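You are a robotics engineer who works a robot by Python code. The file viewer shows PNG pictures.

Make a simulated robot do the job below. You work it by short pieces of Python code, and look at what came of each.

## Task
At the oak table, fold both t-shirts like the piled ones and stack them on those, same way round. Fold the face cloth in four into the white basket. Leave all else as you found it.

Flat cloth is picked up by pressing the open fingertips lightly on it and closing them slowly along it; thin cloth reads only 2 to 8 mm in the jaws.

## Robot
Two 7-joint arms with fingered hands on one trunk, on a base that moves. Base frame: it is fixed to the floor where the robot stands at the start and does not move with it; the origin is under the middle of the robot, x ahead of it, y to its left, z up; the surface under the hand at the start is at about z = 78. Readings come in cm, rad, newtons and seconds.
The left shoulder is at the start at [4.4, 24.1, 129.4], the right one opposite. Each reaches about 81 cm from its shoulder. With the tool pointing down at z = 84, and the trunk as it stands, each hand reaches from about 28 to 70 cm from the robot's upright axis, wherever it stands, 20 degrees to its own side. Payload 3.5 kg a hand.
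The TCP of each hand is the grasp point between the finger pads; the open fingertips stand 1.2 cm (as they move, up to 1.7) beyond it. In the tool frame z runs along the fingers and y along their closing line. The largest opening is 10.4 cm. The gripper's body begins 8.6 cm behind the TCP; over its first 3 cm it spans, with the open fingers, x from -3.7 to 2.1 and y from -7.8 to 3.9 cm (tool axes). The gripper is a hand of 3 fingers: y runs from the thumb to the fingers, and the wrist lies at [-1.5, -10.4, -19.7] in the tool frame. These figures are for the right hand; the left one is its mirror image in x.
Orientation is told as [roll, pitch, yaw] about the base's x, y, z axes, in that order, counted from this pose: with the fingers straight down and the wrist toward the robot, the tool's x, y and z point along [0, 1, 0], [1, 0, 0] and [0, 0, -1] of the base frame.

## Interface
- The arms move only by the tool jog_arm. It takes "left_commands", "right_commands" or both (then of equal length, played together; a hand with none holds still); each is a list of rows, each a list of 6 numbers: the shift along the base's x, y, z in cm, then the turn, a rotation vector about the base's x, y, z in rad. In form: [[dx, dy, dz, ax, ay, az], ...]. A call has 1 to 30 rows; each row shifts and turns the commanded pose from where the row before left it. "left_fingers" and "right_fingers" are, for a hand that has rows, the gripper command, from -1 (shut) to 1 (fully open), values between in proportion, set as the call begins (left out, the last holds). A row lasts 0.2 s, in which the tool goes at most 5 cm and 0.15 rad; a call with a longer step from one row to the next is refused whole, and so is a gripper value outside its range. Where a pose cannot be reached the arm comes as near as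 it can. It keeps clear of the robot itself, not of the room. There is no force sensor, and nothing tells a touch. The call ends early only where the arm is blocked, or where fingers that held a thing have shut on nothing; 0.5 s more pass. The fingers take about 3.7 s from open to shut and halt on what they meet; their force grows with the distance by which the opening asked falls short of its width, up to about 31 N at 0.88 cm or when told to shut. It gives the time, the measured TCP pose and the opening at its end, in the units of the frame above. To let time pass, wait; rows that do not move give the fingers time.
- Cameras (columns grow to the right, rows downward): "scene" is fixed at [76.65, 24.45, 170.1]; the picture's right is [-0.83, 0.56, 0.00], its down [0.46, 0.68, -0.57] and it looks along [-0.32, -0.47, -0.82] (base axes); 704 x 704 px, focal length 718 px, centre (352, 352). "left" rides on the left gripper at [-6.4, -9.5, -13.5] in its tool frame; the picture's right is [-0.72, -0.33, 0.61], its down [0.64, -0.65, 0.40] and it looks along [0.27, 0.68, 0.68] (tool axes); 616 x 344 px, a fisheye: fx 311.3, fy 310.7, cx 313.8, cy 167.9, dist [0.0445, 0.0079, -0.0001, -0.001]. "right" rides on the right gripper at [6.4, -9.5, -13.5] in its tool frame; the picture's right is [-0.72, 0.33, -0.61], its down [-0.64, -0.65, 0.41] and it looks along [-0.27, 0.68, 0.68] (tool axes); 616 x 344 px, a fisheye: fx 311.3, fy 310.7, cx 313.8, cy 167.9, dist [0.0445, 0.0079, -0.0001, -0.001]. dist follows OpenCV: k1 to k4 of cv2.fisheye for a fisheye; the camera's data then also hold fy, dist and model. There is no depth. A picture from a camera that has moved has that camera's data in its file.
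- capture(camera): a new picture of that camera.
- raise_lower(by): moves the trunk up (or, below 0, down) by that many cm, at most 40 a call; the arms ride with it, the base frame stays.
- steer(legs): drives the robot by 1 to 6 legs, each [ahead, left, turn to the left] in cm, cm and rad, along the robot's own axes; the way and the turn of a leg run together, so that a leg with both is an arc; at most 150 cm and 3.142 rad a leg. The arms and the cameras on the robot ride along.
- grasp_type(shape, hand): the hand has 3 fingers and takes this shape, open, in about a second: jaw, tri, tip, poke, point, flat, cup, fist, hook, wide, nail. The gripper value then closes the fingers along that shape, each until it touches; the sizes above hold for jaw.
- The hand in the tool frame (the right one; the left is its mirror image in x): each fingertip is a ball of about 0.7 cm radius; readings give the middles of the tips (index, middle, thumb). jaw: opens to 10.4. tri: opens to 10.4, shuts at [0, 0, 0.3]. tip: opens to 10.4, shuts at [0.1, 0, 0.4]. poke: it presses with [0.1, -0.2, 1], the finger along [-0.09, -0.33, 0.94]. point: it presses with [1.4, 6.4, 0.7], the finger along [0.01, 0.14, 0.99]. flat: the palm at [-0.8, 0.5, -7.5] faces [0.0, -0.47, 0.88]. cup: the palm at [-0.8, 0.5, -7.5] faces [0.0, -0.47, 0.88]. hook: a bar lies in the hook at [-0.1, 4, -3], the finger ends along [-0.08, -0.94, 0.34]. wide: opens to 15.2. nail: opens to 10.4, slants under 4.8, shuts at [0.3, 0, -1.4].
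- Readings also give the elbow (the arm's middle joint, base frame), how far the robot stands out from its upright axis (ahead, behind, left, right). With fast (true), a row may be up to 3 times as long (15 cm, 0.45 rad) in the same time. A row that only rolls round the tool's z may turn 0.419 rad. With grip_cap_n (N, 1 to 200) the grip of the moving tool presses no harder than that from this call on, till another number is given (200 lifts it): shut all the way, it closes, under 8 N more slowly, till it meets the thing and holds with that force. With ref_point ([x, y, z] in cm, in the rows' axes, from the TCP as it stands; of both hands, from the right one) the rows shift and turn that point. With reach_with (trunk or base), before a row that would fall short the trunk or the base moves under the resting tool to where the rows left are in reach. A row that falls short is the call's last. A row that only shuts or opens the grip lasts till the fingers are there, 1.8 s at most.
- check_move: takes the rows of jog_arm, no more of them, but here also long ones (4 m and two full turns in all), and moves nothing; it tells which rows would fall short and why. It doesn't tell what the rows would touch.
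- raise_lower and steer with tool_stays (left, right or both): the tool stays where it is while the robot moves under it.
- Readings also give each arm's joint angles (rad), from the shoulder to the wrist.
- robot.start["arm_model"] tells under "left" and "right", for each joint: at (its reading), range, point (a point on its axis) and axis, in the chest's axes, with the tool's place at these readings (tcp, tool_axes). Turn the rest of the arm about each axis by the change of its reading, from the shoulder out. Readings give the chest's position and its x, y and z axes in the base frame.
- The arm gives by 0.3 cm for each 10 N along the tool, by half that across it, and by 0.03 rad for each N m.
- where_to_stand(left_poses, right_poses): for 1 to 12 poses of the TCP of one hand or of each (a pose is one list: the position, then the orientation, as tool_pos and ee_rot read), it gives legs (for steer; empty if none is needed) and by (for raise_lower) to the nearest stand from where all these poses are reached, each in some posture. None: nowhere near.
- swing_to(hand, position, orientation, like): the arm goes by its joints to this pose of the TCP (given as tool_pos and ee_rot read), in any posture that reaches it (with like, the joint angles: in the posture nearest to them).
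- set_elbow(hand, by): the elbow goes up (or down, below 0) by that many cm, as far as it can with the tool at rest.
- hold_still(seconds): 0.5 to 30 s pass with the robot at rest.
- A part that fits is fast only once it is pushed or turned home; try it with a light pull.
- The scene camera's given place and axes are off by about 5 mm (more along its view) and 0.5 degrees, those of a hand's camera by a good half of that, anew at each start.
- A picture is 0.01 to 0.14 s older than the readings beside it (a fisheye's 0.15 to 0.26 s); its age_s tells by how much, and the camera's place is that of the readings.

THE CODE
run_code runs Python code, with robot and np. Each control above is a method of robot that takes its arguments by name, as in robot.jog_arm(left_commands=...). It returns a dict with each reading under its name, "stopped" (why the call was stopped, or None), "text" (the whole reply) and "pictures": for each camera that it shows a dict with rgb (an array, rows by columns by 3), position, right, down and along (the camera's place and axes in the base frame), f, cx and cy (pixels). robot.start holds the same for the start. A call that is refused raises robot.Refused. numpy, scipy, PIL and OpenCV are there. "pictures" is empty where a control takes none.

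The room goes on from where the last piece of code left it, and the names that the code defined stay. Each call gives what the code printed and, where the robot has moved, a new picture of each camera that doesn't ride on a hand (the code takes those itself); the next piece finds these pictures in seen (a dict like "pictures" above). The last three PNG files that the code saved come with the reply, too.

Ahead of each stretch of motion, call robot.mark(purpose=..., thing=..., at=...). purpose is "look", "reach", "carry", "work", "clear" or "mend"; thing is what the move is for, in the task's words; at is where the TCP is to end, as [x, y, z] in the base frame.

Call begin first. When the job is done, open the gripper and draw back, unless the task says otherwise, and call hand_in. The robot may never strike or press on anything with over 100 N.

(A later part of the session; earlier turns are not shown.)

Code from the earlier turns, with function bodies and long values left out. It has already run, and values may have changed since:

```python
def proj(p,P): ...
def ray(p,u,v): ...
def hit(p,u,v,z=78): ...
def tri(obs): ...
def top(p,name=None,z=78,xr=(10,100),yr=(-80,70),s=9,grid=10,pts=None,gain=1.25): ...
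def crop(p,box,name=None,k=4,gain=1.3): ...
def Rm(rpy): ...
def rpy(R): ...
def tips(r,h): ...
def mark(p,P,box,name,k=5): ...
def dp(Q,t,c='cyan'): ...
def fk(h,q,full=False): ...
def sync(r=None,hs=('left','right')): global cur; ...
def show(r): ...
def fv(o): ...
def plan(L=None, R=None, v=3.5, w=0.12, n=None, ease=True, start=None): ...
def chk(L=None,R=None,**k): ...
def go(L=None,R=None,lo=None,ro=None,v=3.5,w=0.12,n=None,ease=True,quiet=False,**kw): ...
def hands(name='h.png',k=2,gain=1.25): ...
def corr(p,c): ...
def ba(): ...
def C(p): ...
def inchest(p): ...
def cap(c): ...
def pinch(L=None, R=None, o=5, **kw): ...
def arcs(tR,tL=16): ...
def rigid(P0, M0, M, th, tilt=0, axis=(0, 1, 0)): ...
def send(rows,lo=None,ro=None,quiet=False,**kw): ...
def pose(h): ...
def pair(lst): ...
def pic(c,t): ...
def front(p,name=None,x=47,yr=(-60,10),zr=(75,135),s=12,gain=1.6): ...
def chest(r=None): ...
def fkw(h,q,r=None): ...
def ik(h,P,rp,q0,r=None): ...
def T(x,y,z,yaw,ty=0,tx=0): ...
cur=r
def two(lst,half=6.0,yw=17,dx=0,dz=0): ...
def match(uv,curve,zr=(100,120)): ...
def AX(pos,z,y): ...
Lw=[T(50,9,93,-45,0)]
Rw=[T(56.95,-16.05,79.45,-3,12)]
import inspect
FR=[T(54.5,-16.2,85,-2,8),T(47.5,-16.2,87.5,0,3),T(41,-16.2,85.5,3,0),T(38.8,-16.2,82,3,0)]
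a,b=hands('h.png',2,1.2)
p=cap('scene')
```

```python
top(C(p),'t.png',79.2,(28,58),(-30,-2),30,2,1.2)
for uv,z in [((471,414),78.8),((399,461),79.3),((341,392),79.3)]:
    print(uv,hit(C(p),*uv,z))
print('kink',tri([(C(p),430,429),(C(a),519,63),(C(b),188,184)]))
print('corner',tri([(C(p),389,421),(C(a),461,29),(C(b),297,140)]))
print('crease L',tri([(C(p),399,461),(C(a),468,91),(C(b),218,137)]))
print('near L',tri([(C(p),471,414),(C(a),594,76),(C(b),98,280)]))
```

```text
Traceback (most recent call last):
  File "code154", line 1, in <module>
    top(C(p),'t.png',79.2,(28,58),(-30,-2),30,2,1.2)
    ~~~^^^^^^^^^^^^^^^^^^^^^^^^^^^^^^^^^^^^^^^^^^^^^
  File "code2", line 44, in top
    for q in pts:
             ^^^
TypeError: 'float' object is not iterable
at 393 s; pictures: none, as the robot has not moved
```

```python
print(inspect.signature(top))
top(C(p),'t.png',z=79.2,xr=(28,58),yr=(-30,-2),s=30,grid=2,gain=1.2)
for uv,z in [((471,414),78.8),((399,461),79.3),((341,392),79.3)]:
    print(uv,hit(C(p),*uv,z))
print('kink',tri([(C(p),430,429),(C(a),519,63),(C(b),188,184)]))
print('corner',tri([(C(p),389,421),(C(a),461,29),(C(b),297,140)]))
print('crease L',tri([(C(p),399,461),(C(a),468,91),(C(b),218,137)]))
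print('near L',tri([(C(p),471,414),(C(a),594,76),(C(b),98,280)]))
```

```text
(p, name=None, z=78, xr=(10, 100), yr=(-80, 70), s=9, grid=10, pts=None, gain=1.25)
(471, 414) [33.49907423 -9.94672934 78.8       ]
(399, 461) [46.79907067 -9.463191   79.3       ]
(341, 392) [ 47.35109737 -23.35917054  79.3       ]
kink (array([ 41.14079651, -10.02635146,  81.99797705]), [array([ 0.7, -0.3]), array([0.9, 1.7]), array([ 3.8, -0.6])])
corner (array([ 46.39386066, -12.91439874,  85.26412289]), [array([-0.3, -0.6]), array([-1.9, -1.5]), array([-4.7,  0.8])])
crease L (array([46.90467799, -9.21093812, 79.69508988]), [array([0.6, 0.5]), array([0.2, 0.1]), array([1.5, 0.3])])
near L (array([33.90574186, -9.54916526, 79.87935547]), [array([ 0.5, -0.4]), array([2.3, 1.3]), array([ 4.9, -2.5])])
at 393 s; pictures: t.png
```

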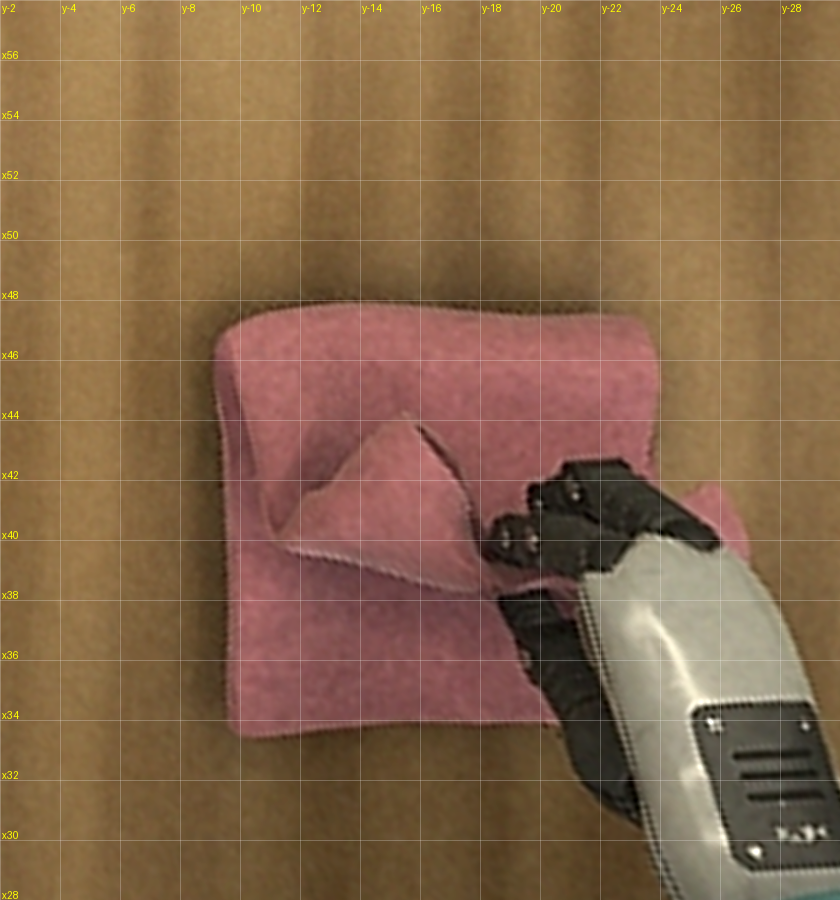

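```python
print({k:v for k,v in cur.items() if k not in('text','pictures')})
for dx,dy in [(0,0),(6,-4),(9,-5),(12,-6)]:
    for ty in (-20,-30,-40,-50):
        print(dx,dy,ty,end=' ')
        chk(None,[T(42+dx,-16.2+dy,85.5,2,0),T(38.8+dx,-16.2+dy,82,2,ty)])
```

```text
{'stopped': None, 'time_s': 392.4, 'left_tool_pos': [49.96, 8.97, 93.02], 'left_ee_rot': [0.0, 0.002, -0.789], 'left_opening': 3.58, 'left_shape': 'jaw', 'left_fingertips': [[-0.57, 2.44, 0.33], [1.05, 2.51, 0.39], [0.02, -2.46, 0.25]], 'left_joint angles': [1.546, 1.478, -1.4, 1.969, 1.766, -0.937, -0.382], 'left_elbow': [17.7, 27.8, 113.6], 'right_tool_pos': [41.89, -16.29, 85.47], 'right_ee_rot': [-0.005, 0.005, 0.04], 'right_opening': 0.0, 'right_shape': 'jaw', 'right_fingertips': [[0.2, 0.19, 0.3], [-1.03, 0.24, 0.48], [-0.13, -1.71, 0.49]], 'right_joint angles': [1.463, -0.087, -1.674, 1.908, 0.67, -1.829, 1.88], 'right_elbow': [41.0, -44.5, 105.4], "right joints allow a turn about the tool's z of": [1.047, -3.491], 'trunk travel left (down, up)': [-24.0, 51.4], 'robot x, y, heading': [3.93, -25.89, 0.007], 'stands out': [52.0, 24.0, 60.0, 30.0], 'chest position': [10.45, -26.05, 114.59], 'chest axes': [[0.9835, 0.0054, -0.1807], [-0.0055, 1.0, 0.0001], [0.1807, 0.0009, 0.9835]]}
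0 0 -20 5 rows: right hand would fall short: row 3, 4, 5 (row 3: the arm would meet the robot's body; short by 0.6 cm and 0.052 rad; the last pose is in reach with the trunk moved by 10.0 cm; with reach_with the robot looks for a place from which the rows are in reach)
0 0 -30 6 rows: right hand would fall short: row 3, 4, 5, 6 (row 3: the arm would meet the robot's body; short by 0.5 cm and 0.07 rad; the last pose is in reach with the trunk moved by 10.0 cm; with reach_with the robot looks for a place from which the rows are in reach)
0 0 -40 8 rows: right hand would fall short: row 4, 5, 6, 7, 8 (row 4: the arm would meet the robot's body; short by 0.6 cm and 0.105 rad; the last pose is in reach with the trunk moved by 10.0 cm; with reach_with the robot looks for a place from which the rows are in reach)
0 0 -50 9 rows: right hand would fall short: row 3, 4, 5, 6, 7, 8, 9 (row 3: the arm would meet the robot's body; short by 0.1 cm and 0.052 rad; the last pose is in reach with the trunk moved by 10.0 cm; with reach_with the robot looks for a place from which the rows are in reach)
6 -4 -20 7 rows: every row is in reach
6 -4 -30 8 rows: right hand would fall short: row 8 (row 8: the arm would meet the robot's body; short by 0.8 cm and 0.035 rad; the last pose is in reach with the trunk moved by 5.0 cm; with reach_with the robot looks for a place from which the rows are in reach)
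6 -4 -40 10 rows: right hand would fall short: row 9, 10 (row 9: the arm would meet the robot's body; short by 1.0 cm and 0.07 rad; the last pose is in reach with the trunk moved by 5.0 cm; with reach_with the robot looks for a place from which the rows are in reach)
6 -4 -50 11 rows: right hand would fall short: row 10, 11 (row 10: the arm would meet the robot's body; short by 1.1 cm and 0.105 rad; another posture of the arm reaches the last pose; with reach_with the robot looks for a place from which the rows are in reach)
9 -5 -20 8 rows: every row is in reach
9 -5 -30 9 rows: every row is in reach
9 -5 -40 11 rows: every row is in reach
9 -5 -50 12 rows: every row is in reach
12 -6 -20 9 rows: every row is in reach
12 -6 -30 10 rows: every row is in reach
12 -6 -40 12 rows: every row is in reach
12 -6 -50 13 rows: every row is in reach
at 393 s; pictures: scene
```

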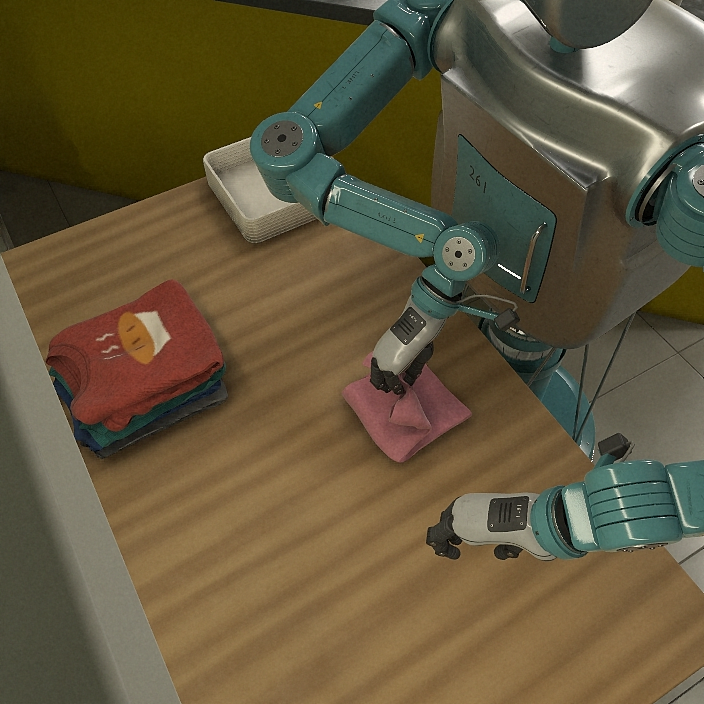

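```python
for dz in (10,14,18):
    for ty in (-35,-45,-55):
        print(dz,ty,end=' ')
        chk(None,[T(42,-16.2,85.5-dz,2,0),T(38.8,-16.2,82.3-dz,2,ty),T(33,-16.2,83-dz,2,ty+10)])
```

```text
10 -35 12 rows: right hand would fall short: row 11, 12 (row 11: the arm would meet the robot's body; short by 3.1 cm and 0.087 rad; no clear posture reaches the last pose from here; it does with the base -10.0 cm ahead and 0.0 to the left; it does with the tool turned by [0.349, -0.349, 0.157] rad about the base axes; with reach_with the robot looks for a place from which the rows are in reach)
10 -45 13 rows: right hand would fall short: row 12, 13 (row 12: the arm would meet the robot's body; short by 1.5 cm and 0.035 rad; no clear posture reaches the last pose from here; it does with the base -7.1 cm ahead and 7.1 to the left; with reach_with the robot looks for a place from which the rows are in reach)
10 -55 15 rows: right hand would fall short: row 15 (row 15: the arm would meet the robot's body; short by 0.8 cm and 0.017 rad; no clear posture reaches the last pose from here; it does with the base -7.1 cm ahead and 7.1 to the left; it does with the tool turned by [0.192, 0.017, 0.192] rad about the base axes; with reach_with the robot looks for a place from which the rows are in reach)
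14 -35 13 rows: right hand would fall short: row 13 (row 13: the arm would meet the robot's body; short by 1.6 cm and 0.035 rad; the last pose is in reach with the trunk moved by 5.0 cm; with reach_with the robot looks for a place from which the rows are in reach)
14 -45 14 rows: every row is in reach
14 -55 16 rows: right hand would fall short: row 13, 14 (row 13: the arm would meet the robot's body; short by 0.4 cm and 0.052 rad; no clear posture reaches the last pose from here; it does with the base -7.1 cm ahead and 7.1 to the left; it does with the tool turned by [0.122, 0.192, 0.122] rad about the base axes; with reach_with the robot looks for a place from which the rows are in reach)
18 -35 14 rows: every row is in reach
18 -45 15 rows: right hand would fall short: row 12, 13 (row 12: the arm would meet the robot's body; short by 0.4 cm and 0.052 rad; no clear posture reaches the last pose from here; it does with the base 0.0 cm ahead and 10.0 to the left; it does with the tool turned by [0.0, 0.262, 0.0] rad about the base axes; with reach_with the robot looks for a place from which the rows are in reach)
18 -55 17 rows: right hand would fall short: row 13, 14 (row 13: the arm would meet the robot's body; short by 0.6 cm and 0.122 rad; no clear posture reaches the last pose from here; it does with the base -7.1 cm ahead and 7.1 to the left; it does with the tool turned by [0.122, 0.192, 0.122] rad about the base axes; with reach_with the robot looks for a place from which the rows are in reach)
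at 393 s; pictures: scene
```

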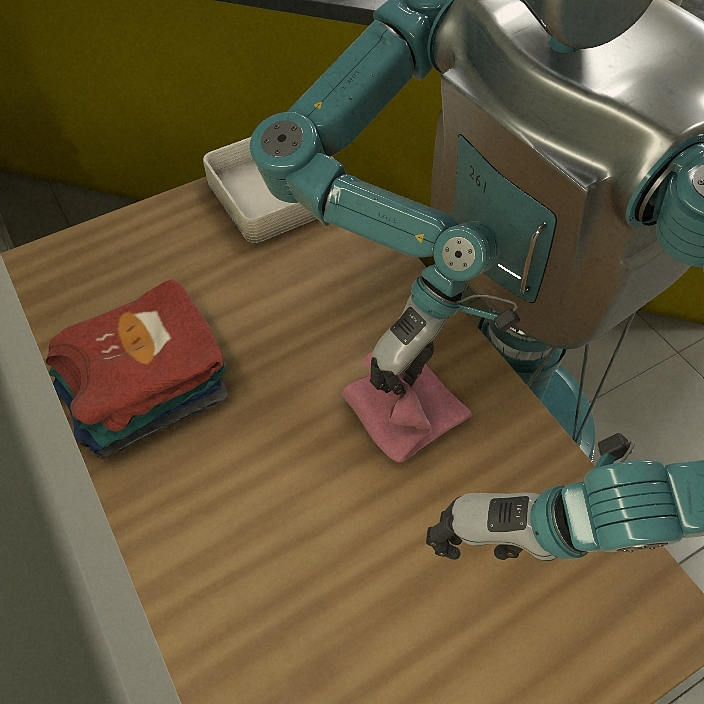

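```python
for uv in [(700,310),(645,300),(438,268),(70,198),(10,178),(594,450),(575,380)]:
    print(uv,hit(C(p),*uv,0).round(1),hit(C(p),*uv,10).round(1))
top(C(p),'t.png',z=0,xr=(-90,40),yr=(-110,20),s=7,grid=10,gain=1.5)
for dx,dy in [(12,-5),(13,-6)]:
    chk(None,[T(42+dx,-16.2+dy,85.5,2,0),T(38.8+dx,-16.2+dy,82.3,2,-45),T(33+dx,-16.2+dy,83+0,2,-30),T(31+dx,-16.2+dy,89,2,-10)])
```

```text
(700, 310) [-83.6 -29.3   0. ] [-74.1 -26.1  10. ]
(645, 300) [-72.7 -41.1   0. ] [-64.  -37.3  10. ]
(438, 268) [-28.5 -86.2   0. ] [-22.3 -79.7  10. ]
(70, 198) [  55.9 -180.7    0. ] [  57.2 -168.7   10. ]
(10, 178) [  69.6 -201.9    0. ] [  70.  -188.6   10. ]
(594, 450) [-23.8 -13.    0. ] [-17.9 -10.8  10. ]
(575, 380) [-35.  -31.8   0. ] [-28.4 -28.5  10. ]
17 rows: right hand would fall short: row 13, 14, 15, 16, 17 (row 13: the arm would meet the robot's body; short by 0.8 cm and 0.035 rad; another posture of the arm reaches the last pose; with reach_with the robot looks for a place from which the rows are in reach)
18 rows: right hand would fall short: row 15, 16, 17, 18 (row 15: the arm would meet the robot's body; short by 1.3 cm and 0.105 rad; another posture of the arm reaches the last pose; with reach_with the robot looks for a place from which the rows are in reach)
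at 393 s; pictures: scene, t.png
```

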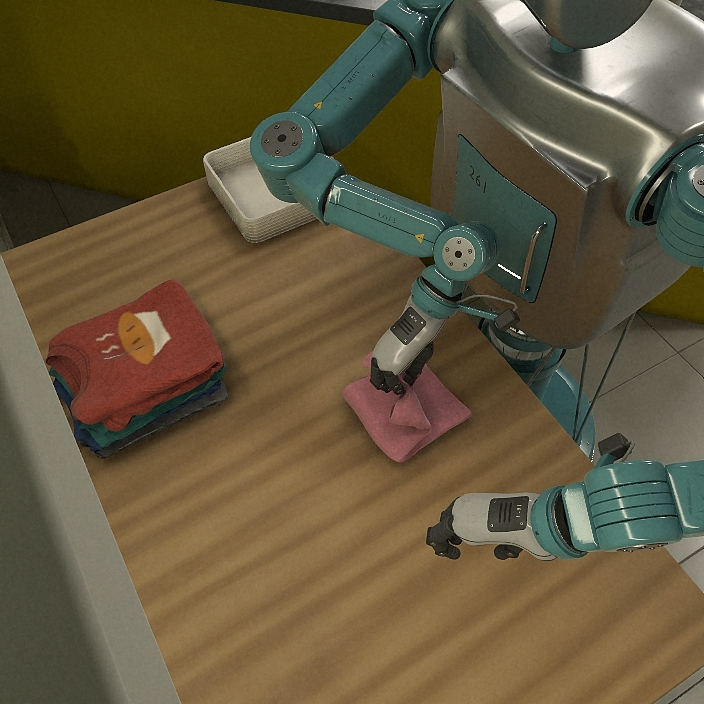

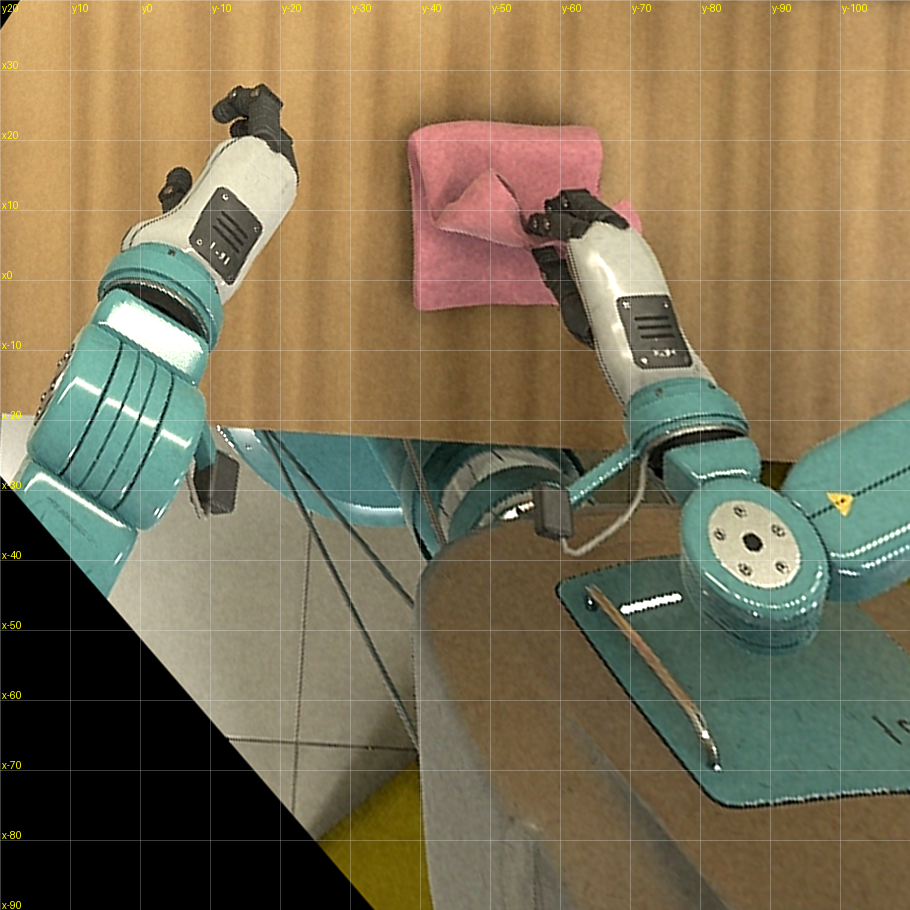

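```python
for dx,dy in [(14,-3),(16,-3),(16,0),(18,-3)]:
    print(dx,dy,end=' ')
    chk(None,[T(42+dx,-16.2+dy,85.5,2,0),T(38.8+dx,-16.2+dy,82.5,2,-48),T(33+dx,-16.2+dy,83,2,-30),T(32+dx,-16.2+dy,88,2,-10),T(46+dx,-16.2+dy,88,2,5),T(46+dx,-16.2+dy,79.4,2,5)])
```

```text
14 -3 25 rows: every row is in reach
16 -3 26 rows: every row is in reach
16 0 26 rows: every row is in reach
18 -3 26 rows: every row is in reach
at 393 s; pictures: scene
```

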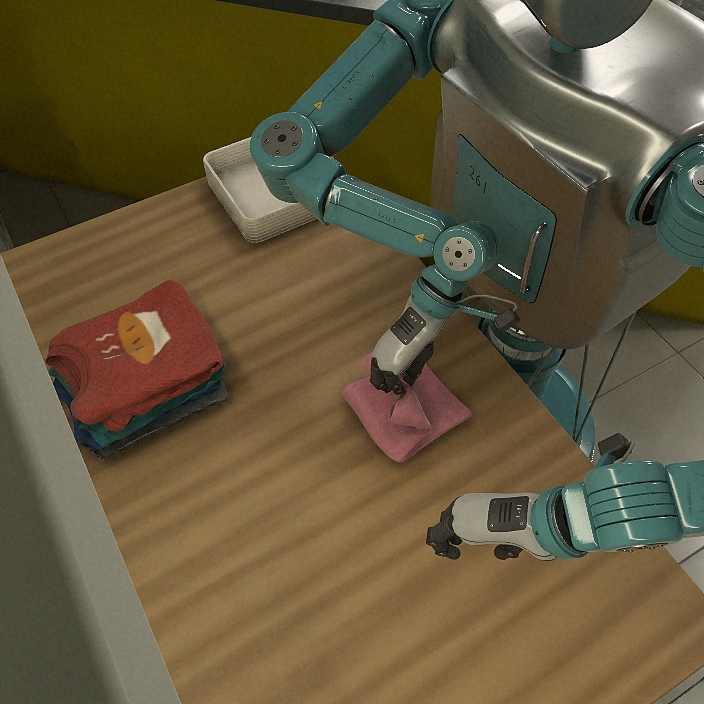

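```python
robot.mark(purpose='work',thing='face cloth',at=[39,-16.2,82.5])
r=robot.steer(legs=[[-15,2,0]],tool_stays='right'); sync(r); show(r)
a,b=hands('h.png',2,1.2)
W1=[T(40.2,-16.2,84.2,2,-28),T(39.0,-16.2,82.6,2,-48)]
print(chk(None,W1,v=1.5,w=0.1))
```

```text
t 396.4 stopped None base [-10.76, -24.32, 0.006] chest [-4.38, -24.11, 114.58]
  left [35.18, 10.86, 93.04] [  0.    0.1 -45.3] open 3.58 err [0. 0. 0.] tips [[-0.57, 2.44, 0.33], [1.05, 2.51, 0.39], [0.02, -2.46, 0.25]] q [ 1.55  1.48 -1.4   1.97  1.77 -0.94 -0.38]
  right [42.1, -16.33, 85.49] [-0.1  0.1  2.2] open 0.0 err [0. 0. 0.] tips [[0.2, 0.19, 0.3], [-1.03, 0.24, 0.48], [-0.13, -1.71, 0.49]] q [ 1.52  0.02 -1.6   1.51  0.7  -1.47  1.51]
10 rows: every row is in reach
True
at 396 s; pictures: scene, h.png
```

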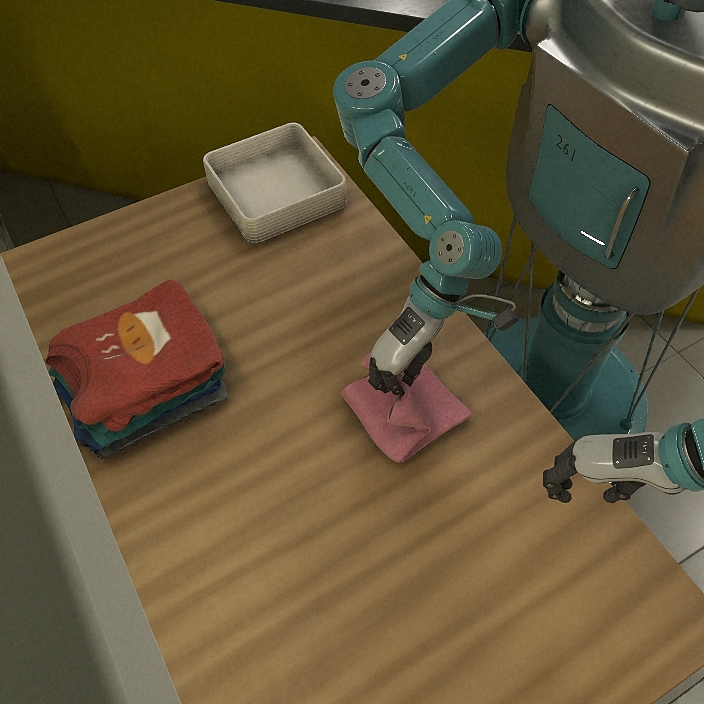

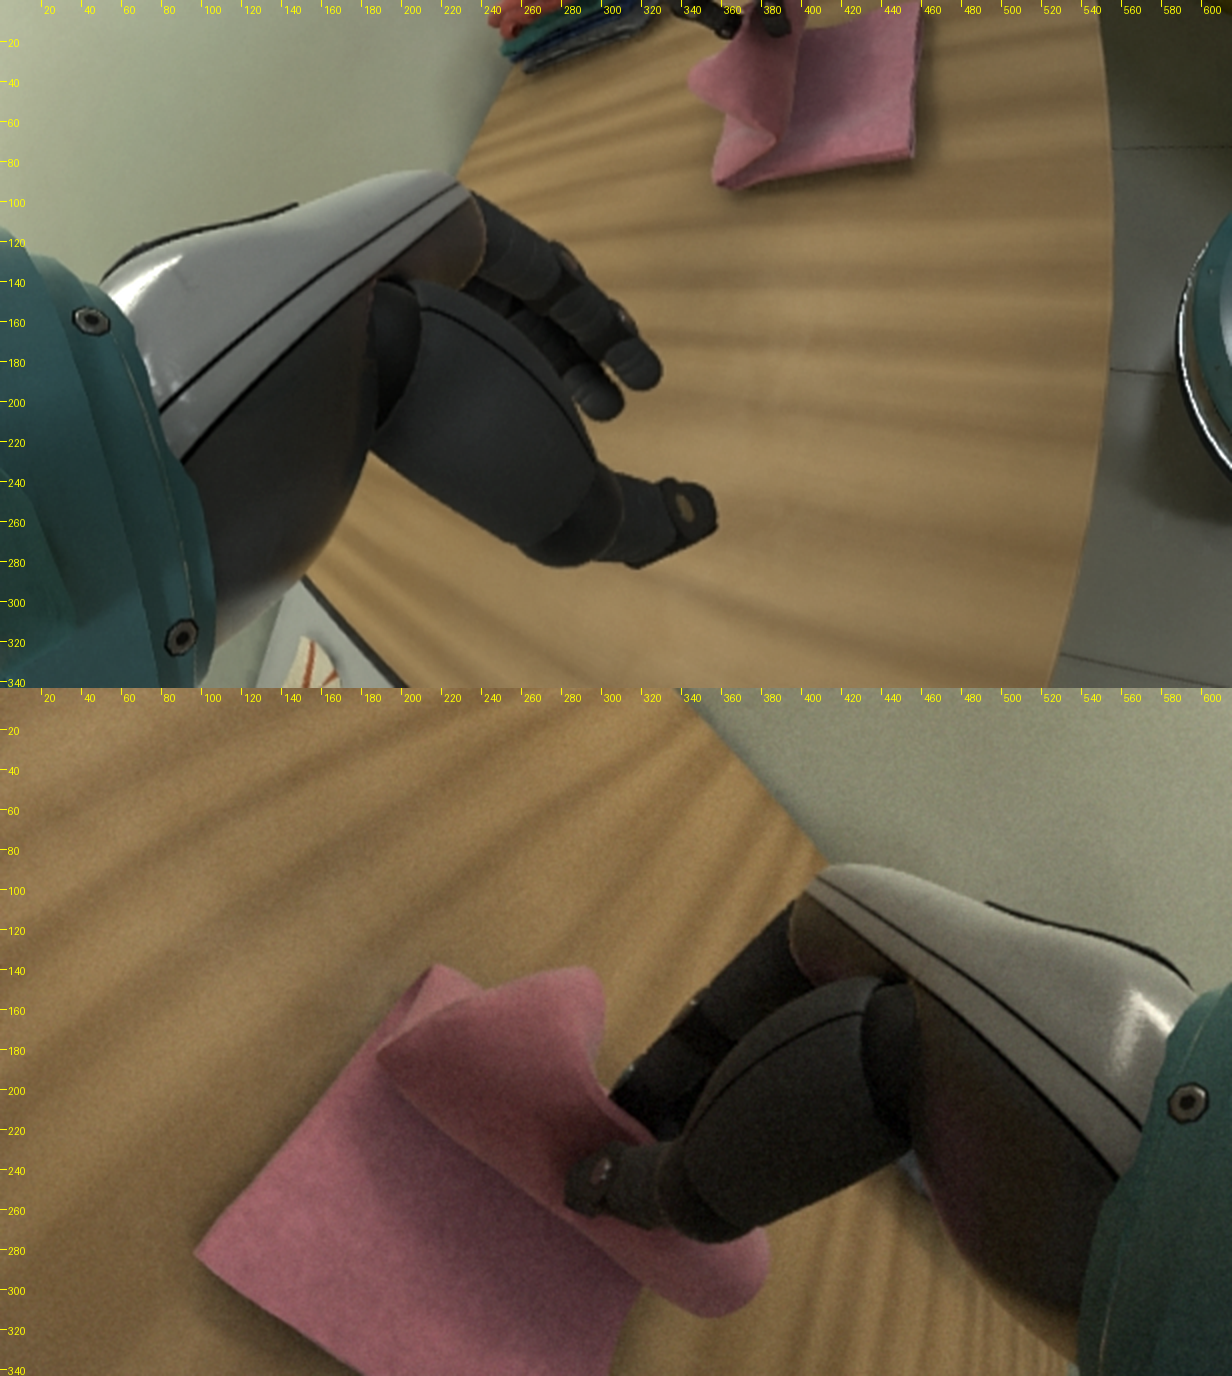

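```python
r=go(None,W1,v=1.5,w=0.1)
a,b=hands('h.png',2,1.2)
p=cap('scene'); crop(p,(310,300,530,500),'s.png',5,1.2)
```

```text
t 398.8 stopped None base [-10.77, -24.31, 0.006] chest [-4.36, -24.1, 114.54]
  left [35.18, 10.85, 93.02] [  0.    0.1 -45.3] open 3.58 err [ 0.   -0.01 -0.02] tips [[-0.57, 2.44, 0.33], [1.05, 2.51, 0.39], [0.02, -2.46, 0.25]] q [ 1.55  1.48 -1.4   1.97  1.77 -0.94 -0.38]
  right [38.97, -16.17, 82.6] [ -2.1 -48.1   3. ] open 0.0 err [-0.03  0.03  0.  ] tips [[0.67, 0.22, 0.38], [-1.32, 0.43, 0.61], [-0.31, -1.32, 0.25]] q [ 1.19 -0.05 -1.96  1.61 -0.44 -1.8   1.86]
at 399 s; pictures: scene, h.png, s.png
```

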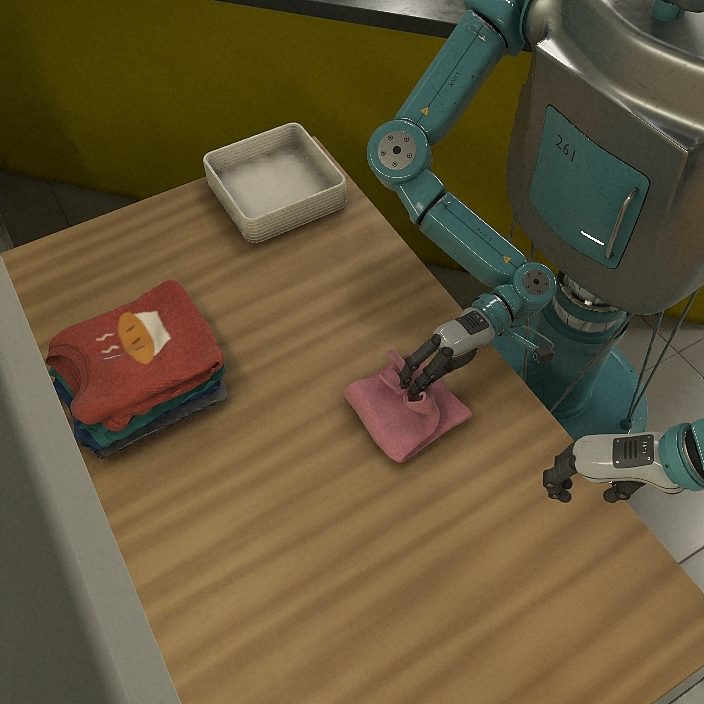

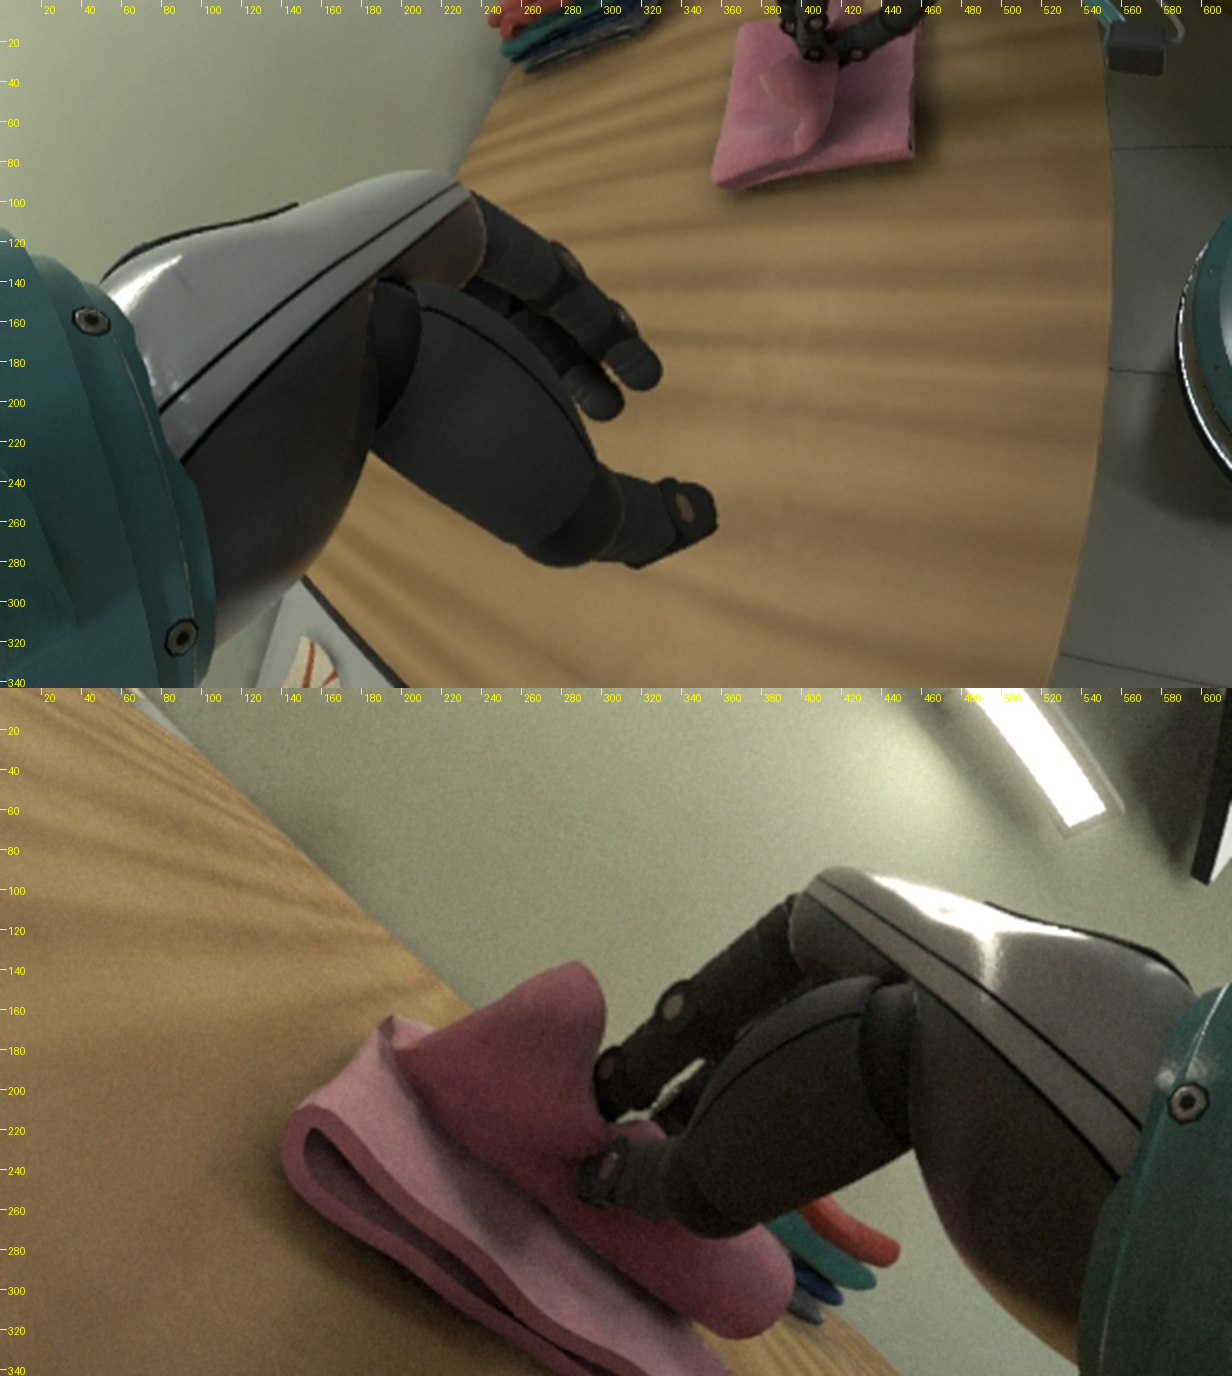

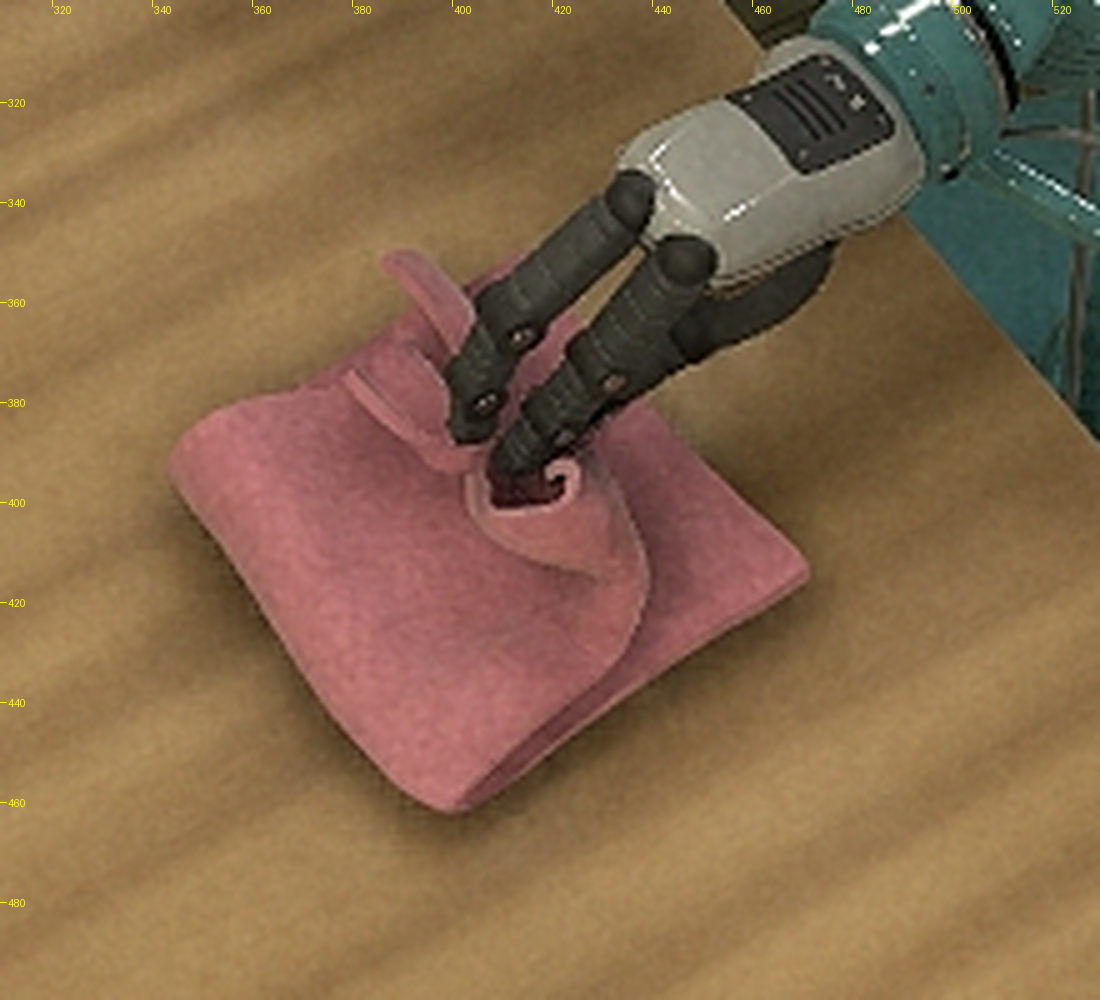

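```python
W2=[T(38.2,-16.2,82.5,2,-44)]
W3=[T(34,-16.2,82.0,2,-28),T(31,-16.2,82.2,2,-18),T(30.5,-16.2,86,2,-10),T(34,-16.2,89,2,-3)]
ok=chk(None,W2+W3,v=1.5,w=0.1)
if ok:
    robot.mark(purpose='clear',thing='face cloth',at=[34,-16.2,89])
    r=go(None,W2,ro=3.4,n=5,ease=False)
    a,b=hands('h.png',2,1.2)
    p=cap('scene'); crop(p,(310,300,530,500),'s.png',5,1.2)
```

```text
13 rows: every row is in reach
t 400.5 stopped None base [-10.78, -24.32, 0.006] chest [-4.4, -24.11, 114.63]
  left [35.18, 10.86, 93.04] [  0.    0.1 -45.3] open 3.58 err [0. 0. 0.] tips [[-0.57, 2.44, 0.33], [1.05, 2.51, 0.39], [0.02, -2.46, 0.25]] q [ 1.54  1.48 -1.4   1.97  1.77 -0.94 -0.38]
  right [38.18, -16.21, 82.51] [ -2.2 -44.    3. ] open 3.36 err [-0.02 -0.01  0.01] tips [[0.58, 2.4, 0.38], [-1.19, 2.3, 0.32], [0.01, -2.59, 0.34]] q [ 1.08  0.   -1.81  1.66 -0.51 -1.74  1.71]
at 400 s; pictures: scene, h.png, s.png
```

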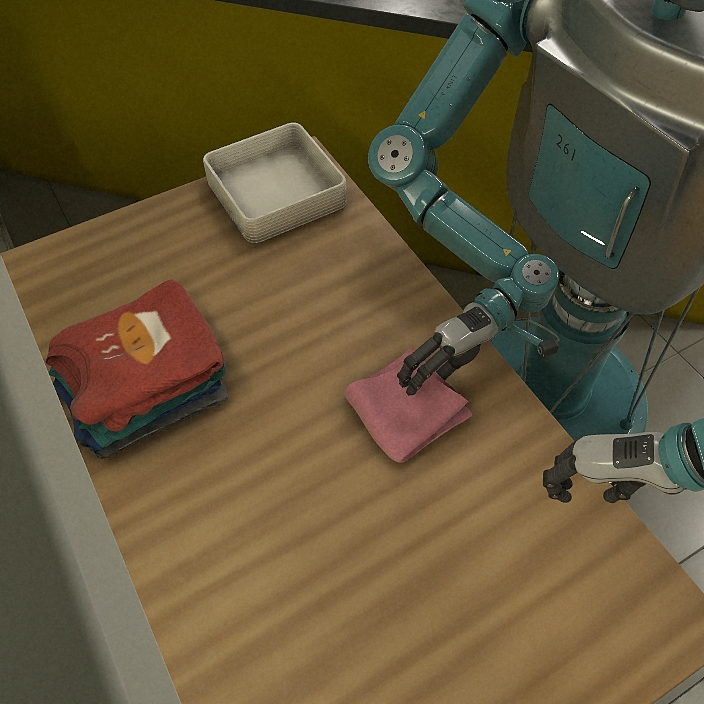

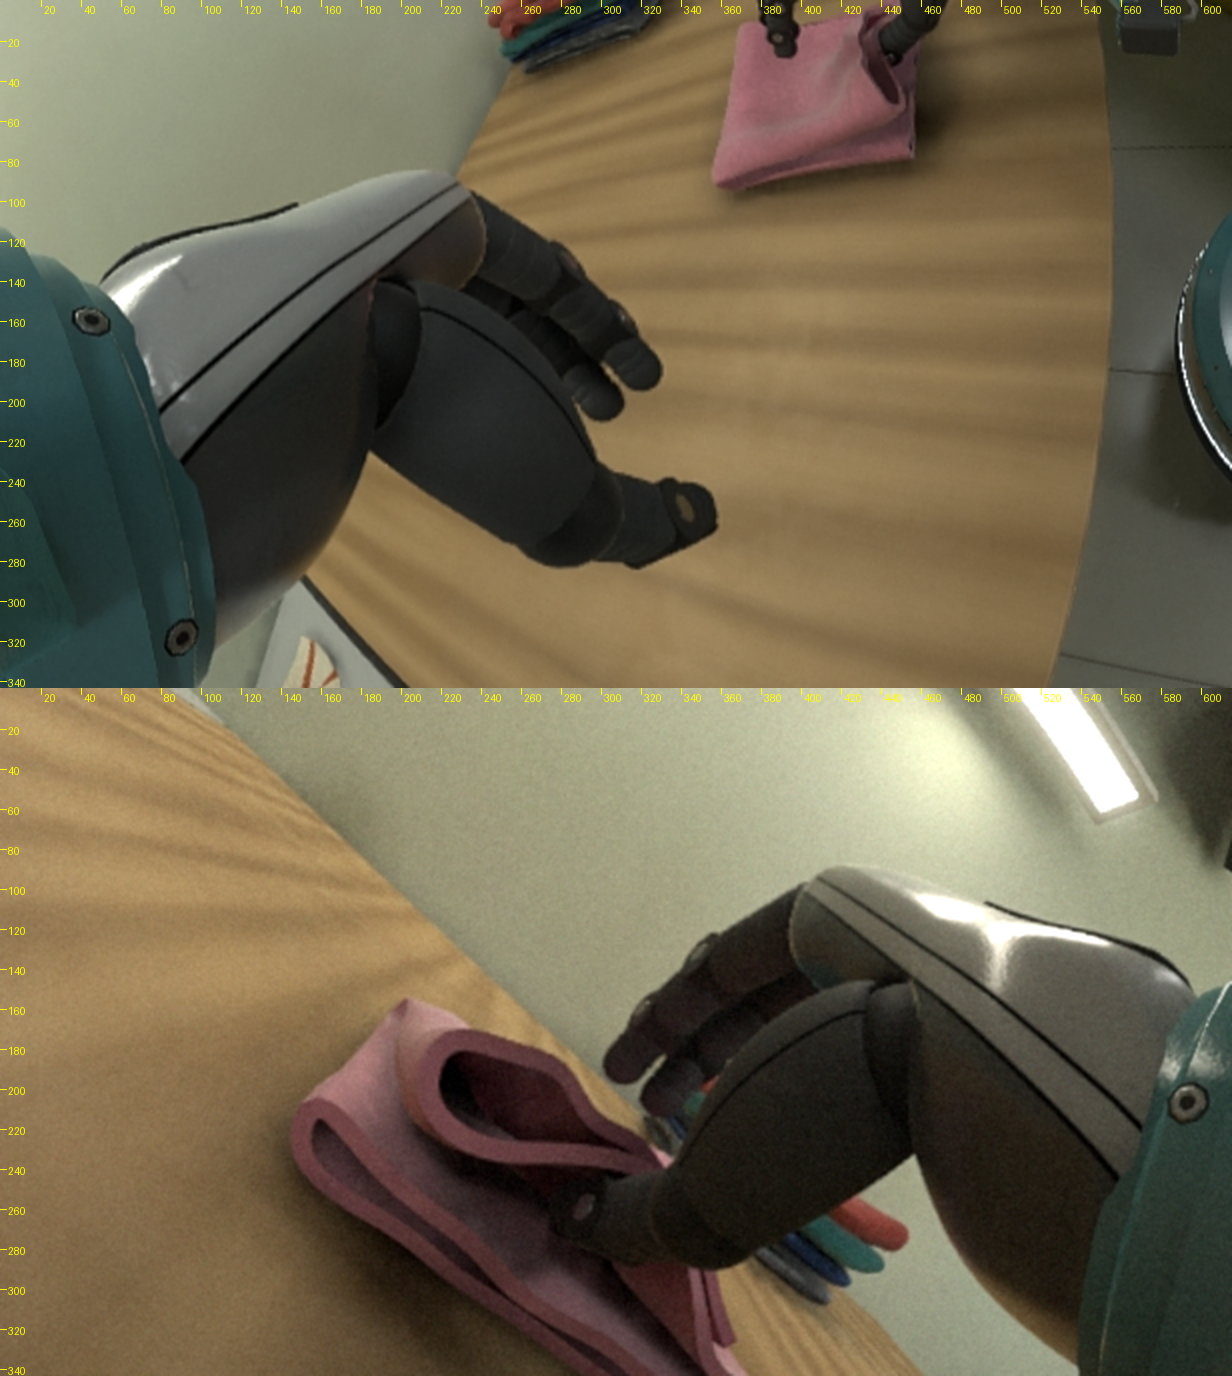

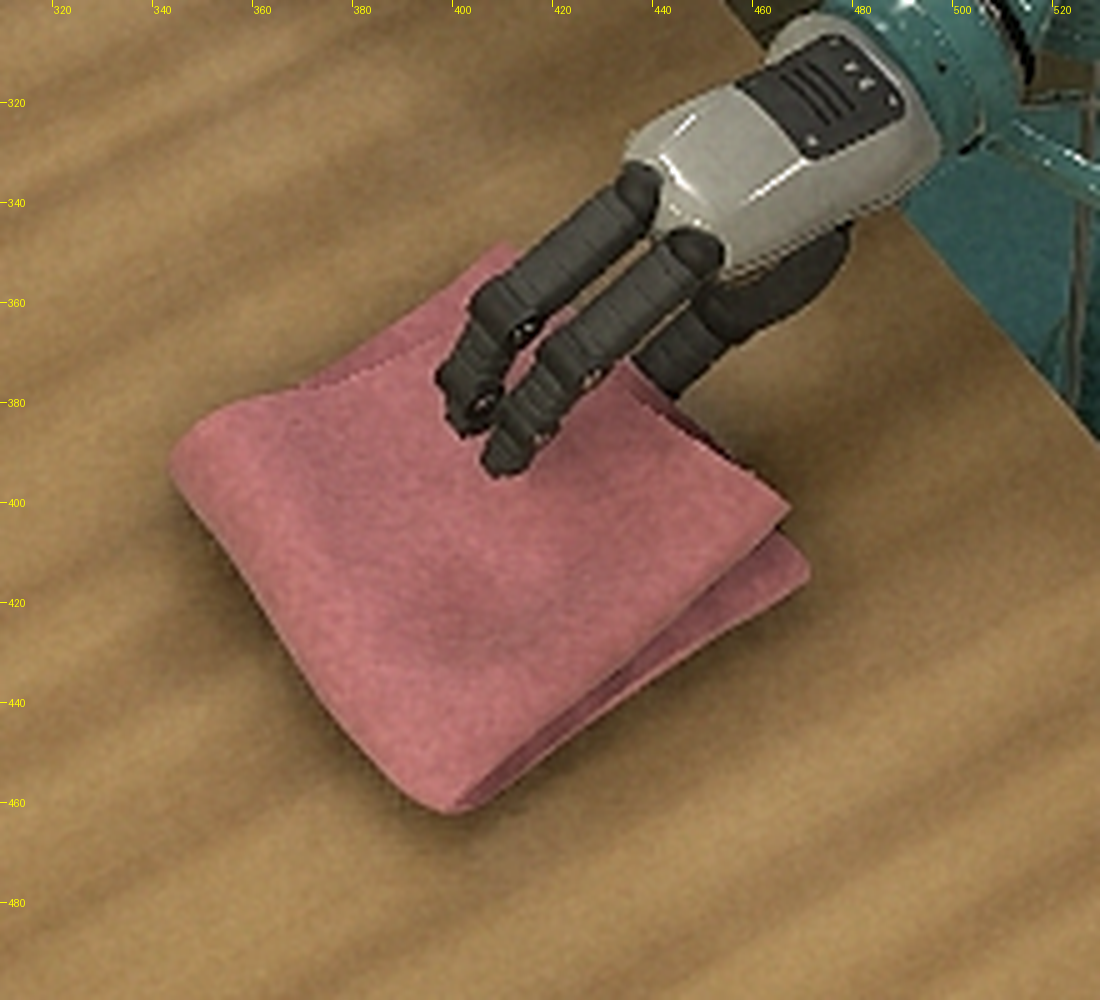

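```python
W3=[T(34.3,-16.2,82.5,2,-38),T(33,-16.2,85.5,2,-22),T(37,-16.2,88,0,-3)]
if chk(None,W3,v=1.8,w=0.12):
    robot.mark(purpose='clear',thing='face cloth',at=[37,-16.2,88])
    r=go(None,W3,v=1.8,w=0.12)
    a,b=hands('h.png',2,1.2)
    p=cap('scene'); top(C(p),'t.png',z=80,xr=(28,58),yr=(-30,-2),s=30,grid=2,gain=1.2)
    for dx in (6,8,10):
        print(dx,end=' ')
        chk(None,[T(46-dx,-16.3,80,0,13),T(44.8-dx,-16.3,79.6,0,28),T(42-dx,-18,98,0,28),T(37-dx,-64,98,-3,28),T(39.5-dx,-64.3,83,-3,-10)],v=5,w=0.15)
```

```text
9 rows: every row is in reach
t 402.7 stopped None base [-10.77, -24.31, 0.006] chest [-4.34, -24.09, 114.51]
  left [35.19, 10.87, 93.0] [  0.    0.1 -45.3] open 3.58 err [ 0.01  0.01 -0.04] tips [[-0.57, 2.44, 0.33], [1.05, 2.51, 0.39], [0.02, -2.46, 0.25]] q [ 1.55  1.48 -1.4   1.97  1.77 -0.94 -0.38]
  right [37.03, -16.22, 87.99] [ 0.2 -3.   0. ] open 3.33 err [ 0.03 -0.02 -0.01] tips [[0.58, 2.4, 0.38], [-1.19, 2.3, 0.32], [0.03, -2.54, 0.4]] q [ 1.14 -0.04 -1.23  1.74  0.24 -1.86  1.29]
6 23 rows: every row is in reach
8 23 rows: every row is in reach
10 23 rows: every row is in reach
at 403 s; pictures: scene, h.png, t.png
```

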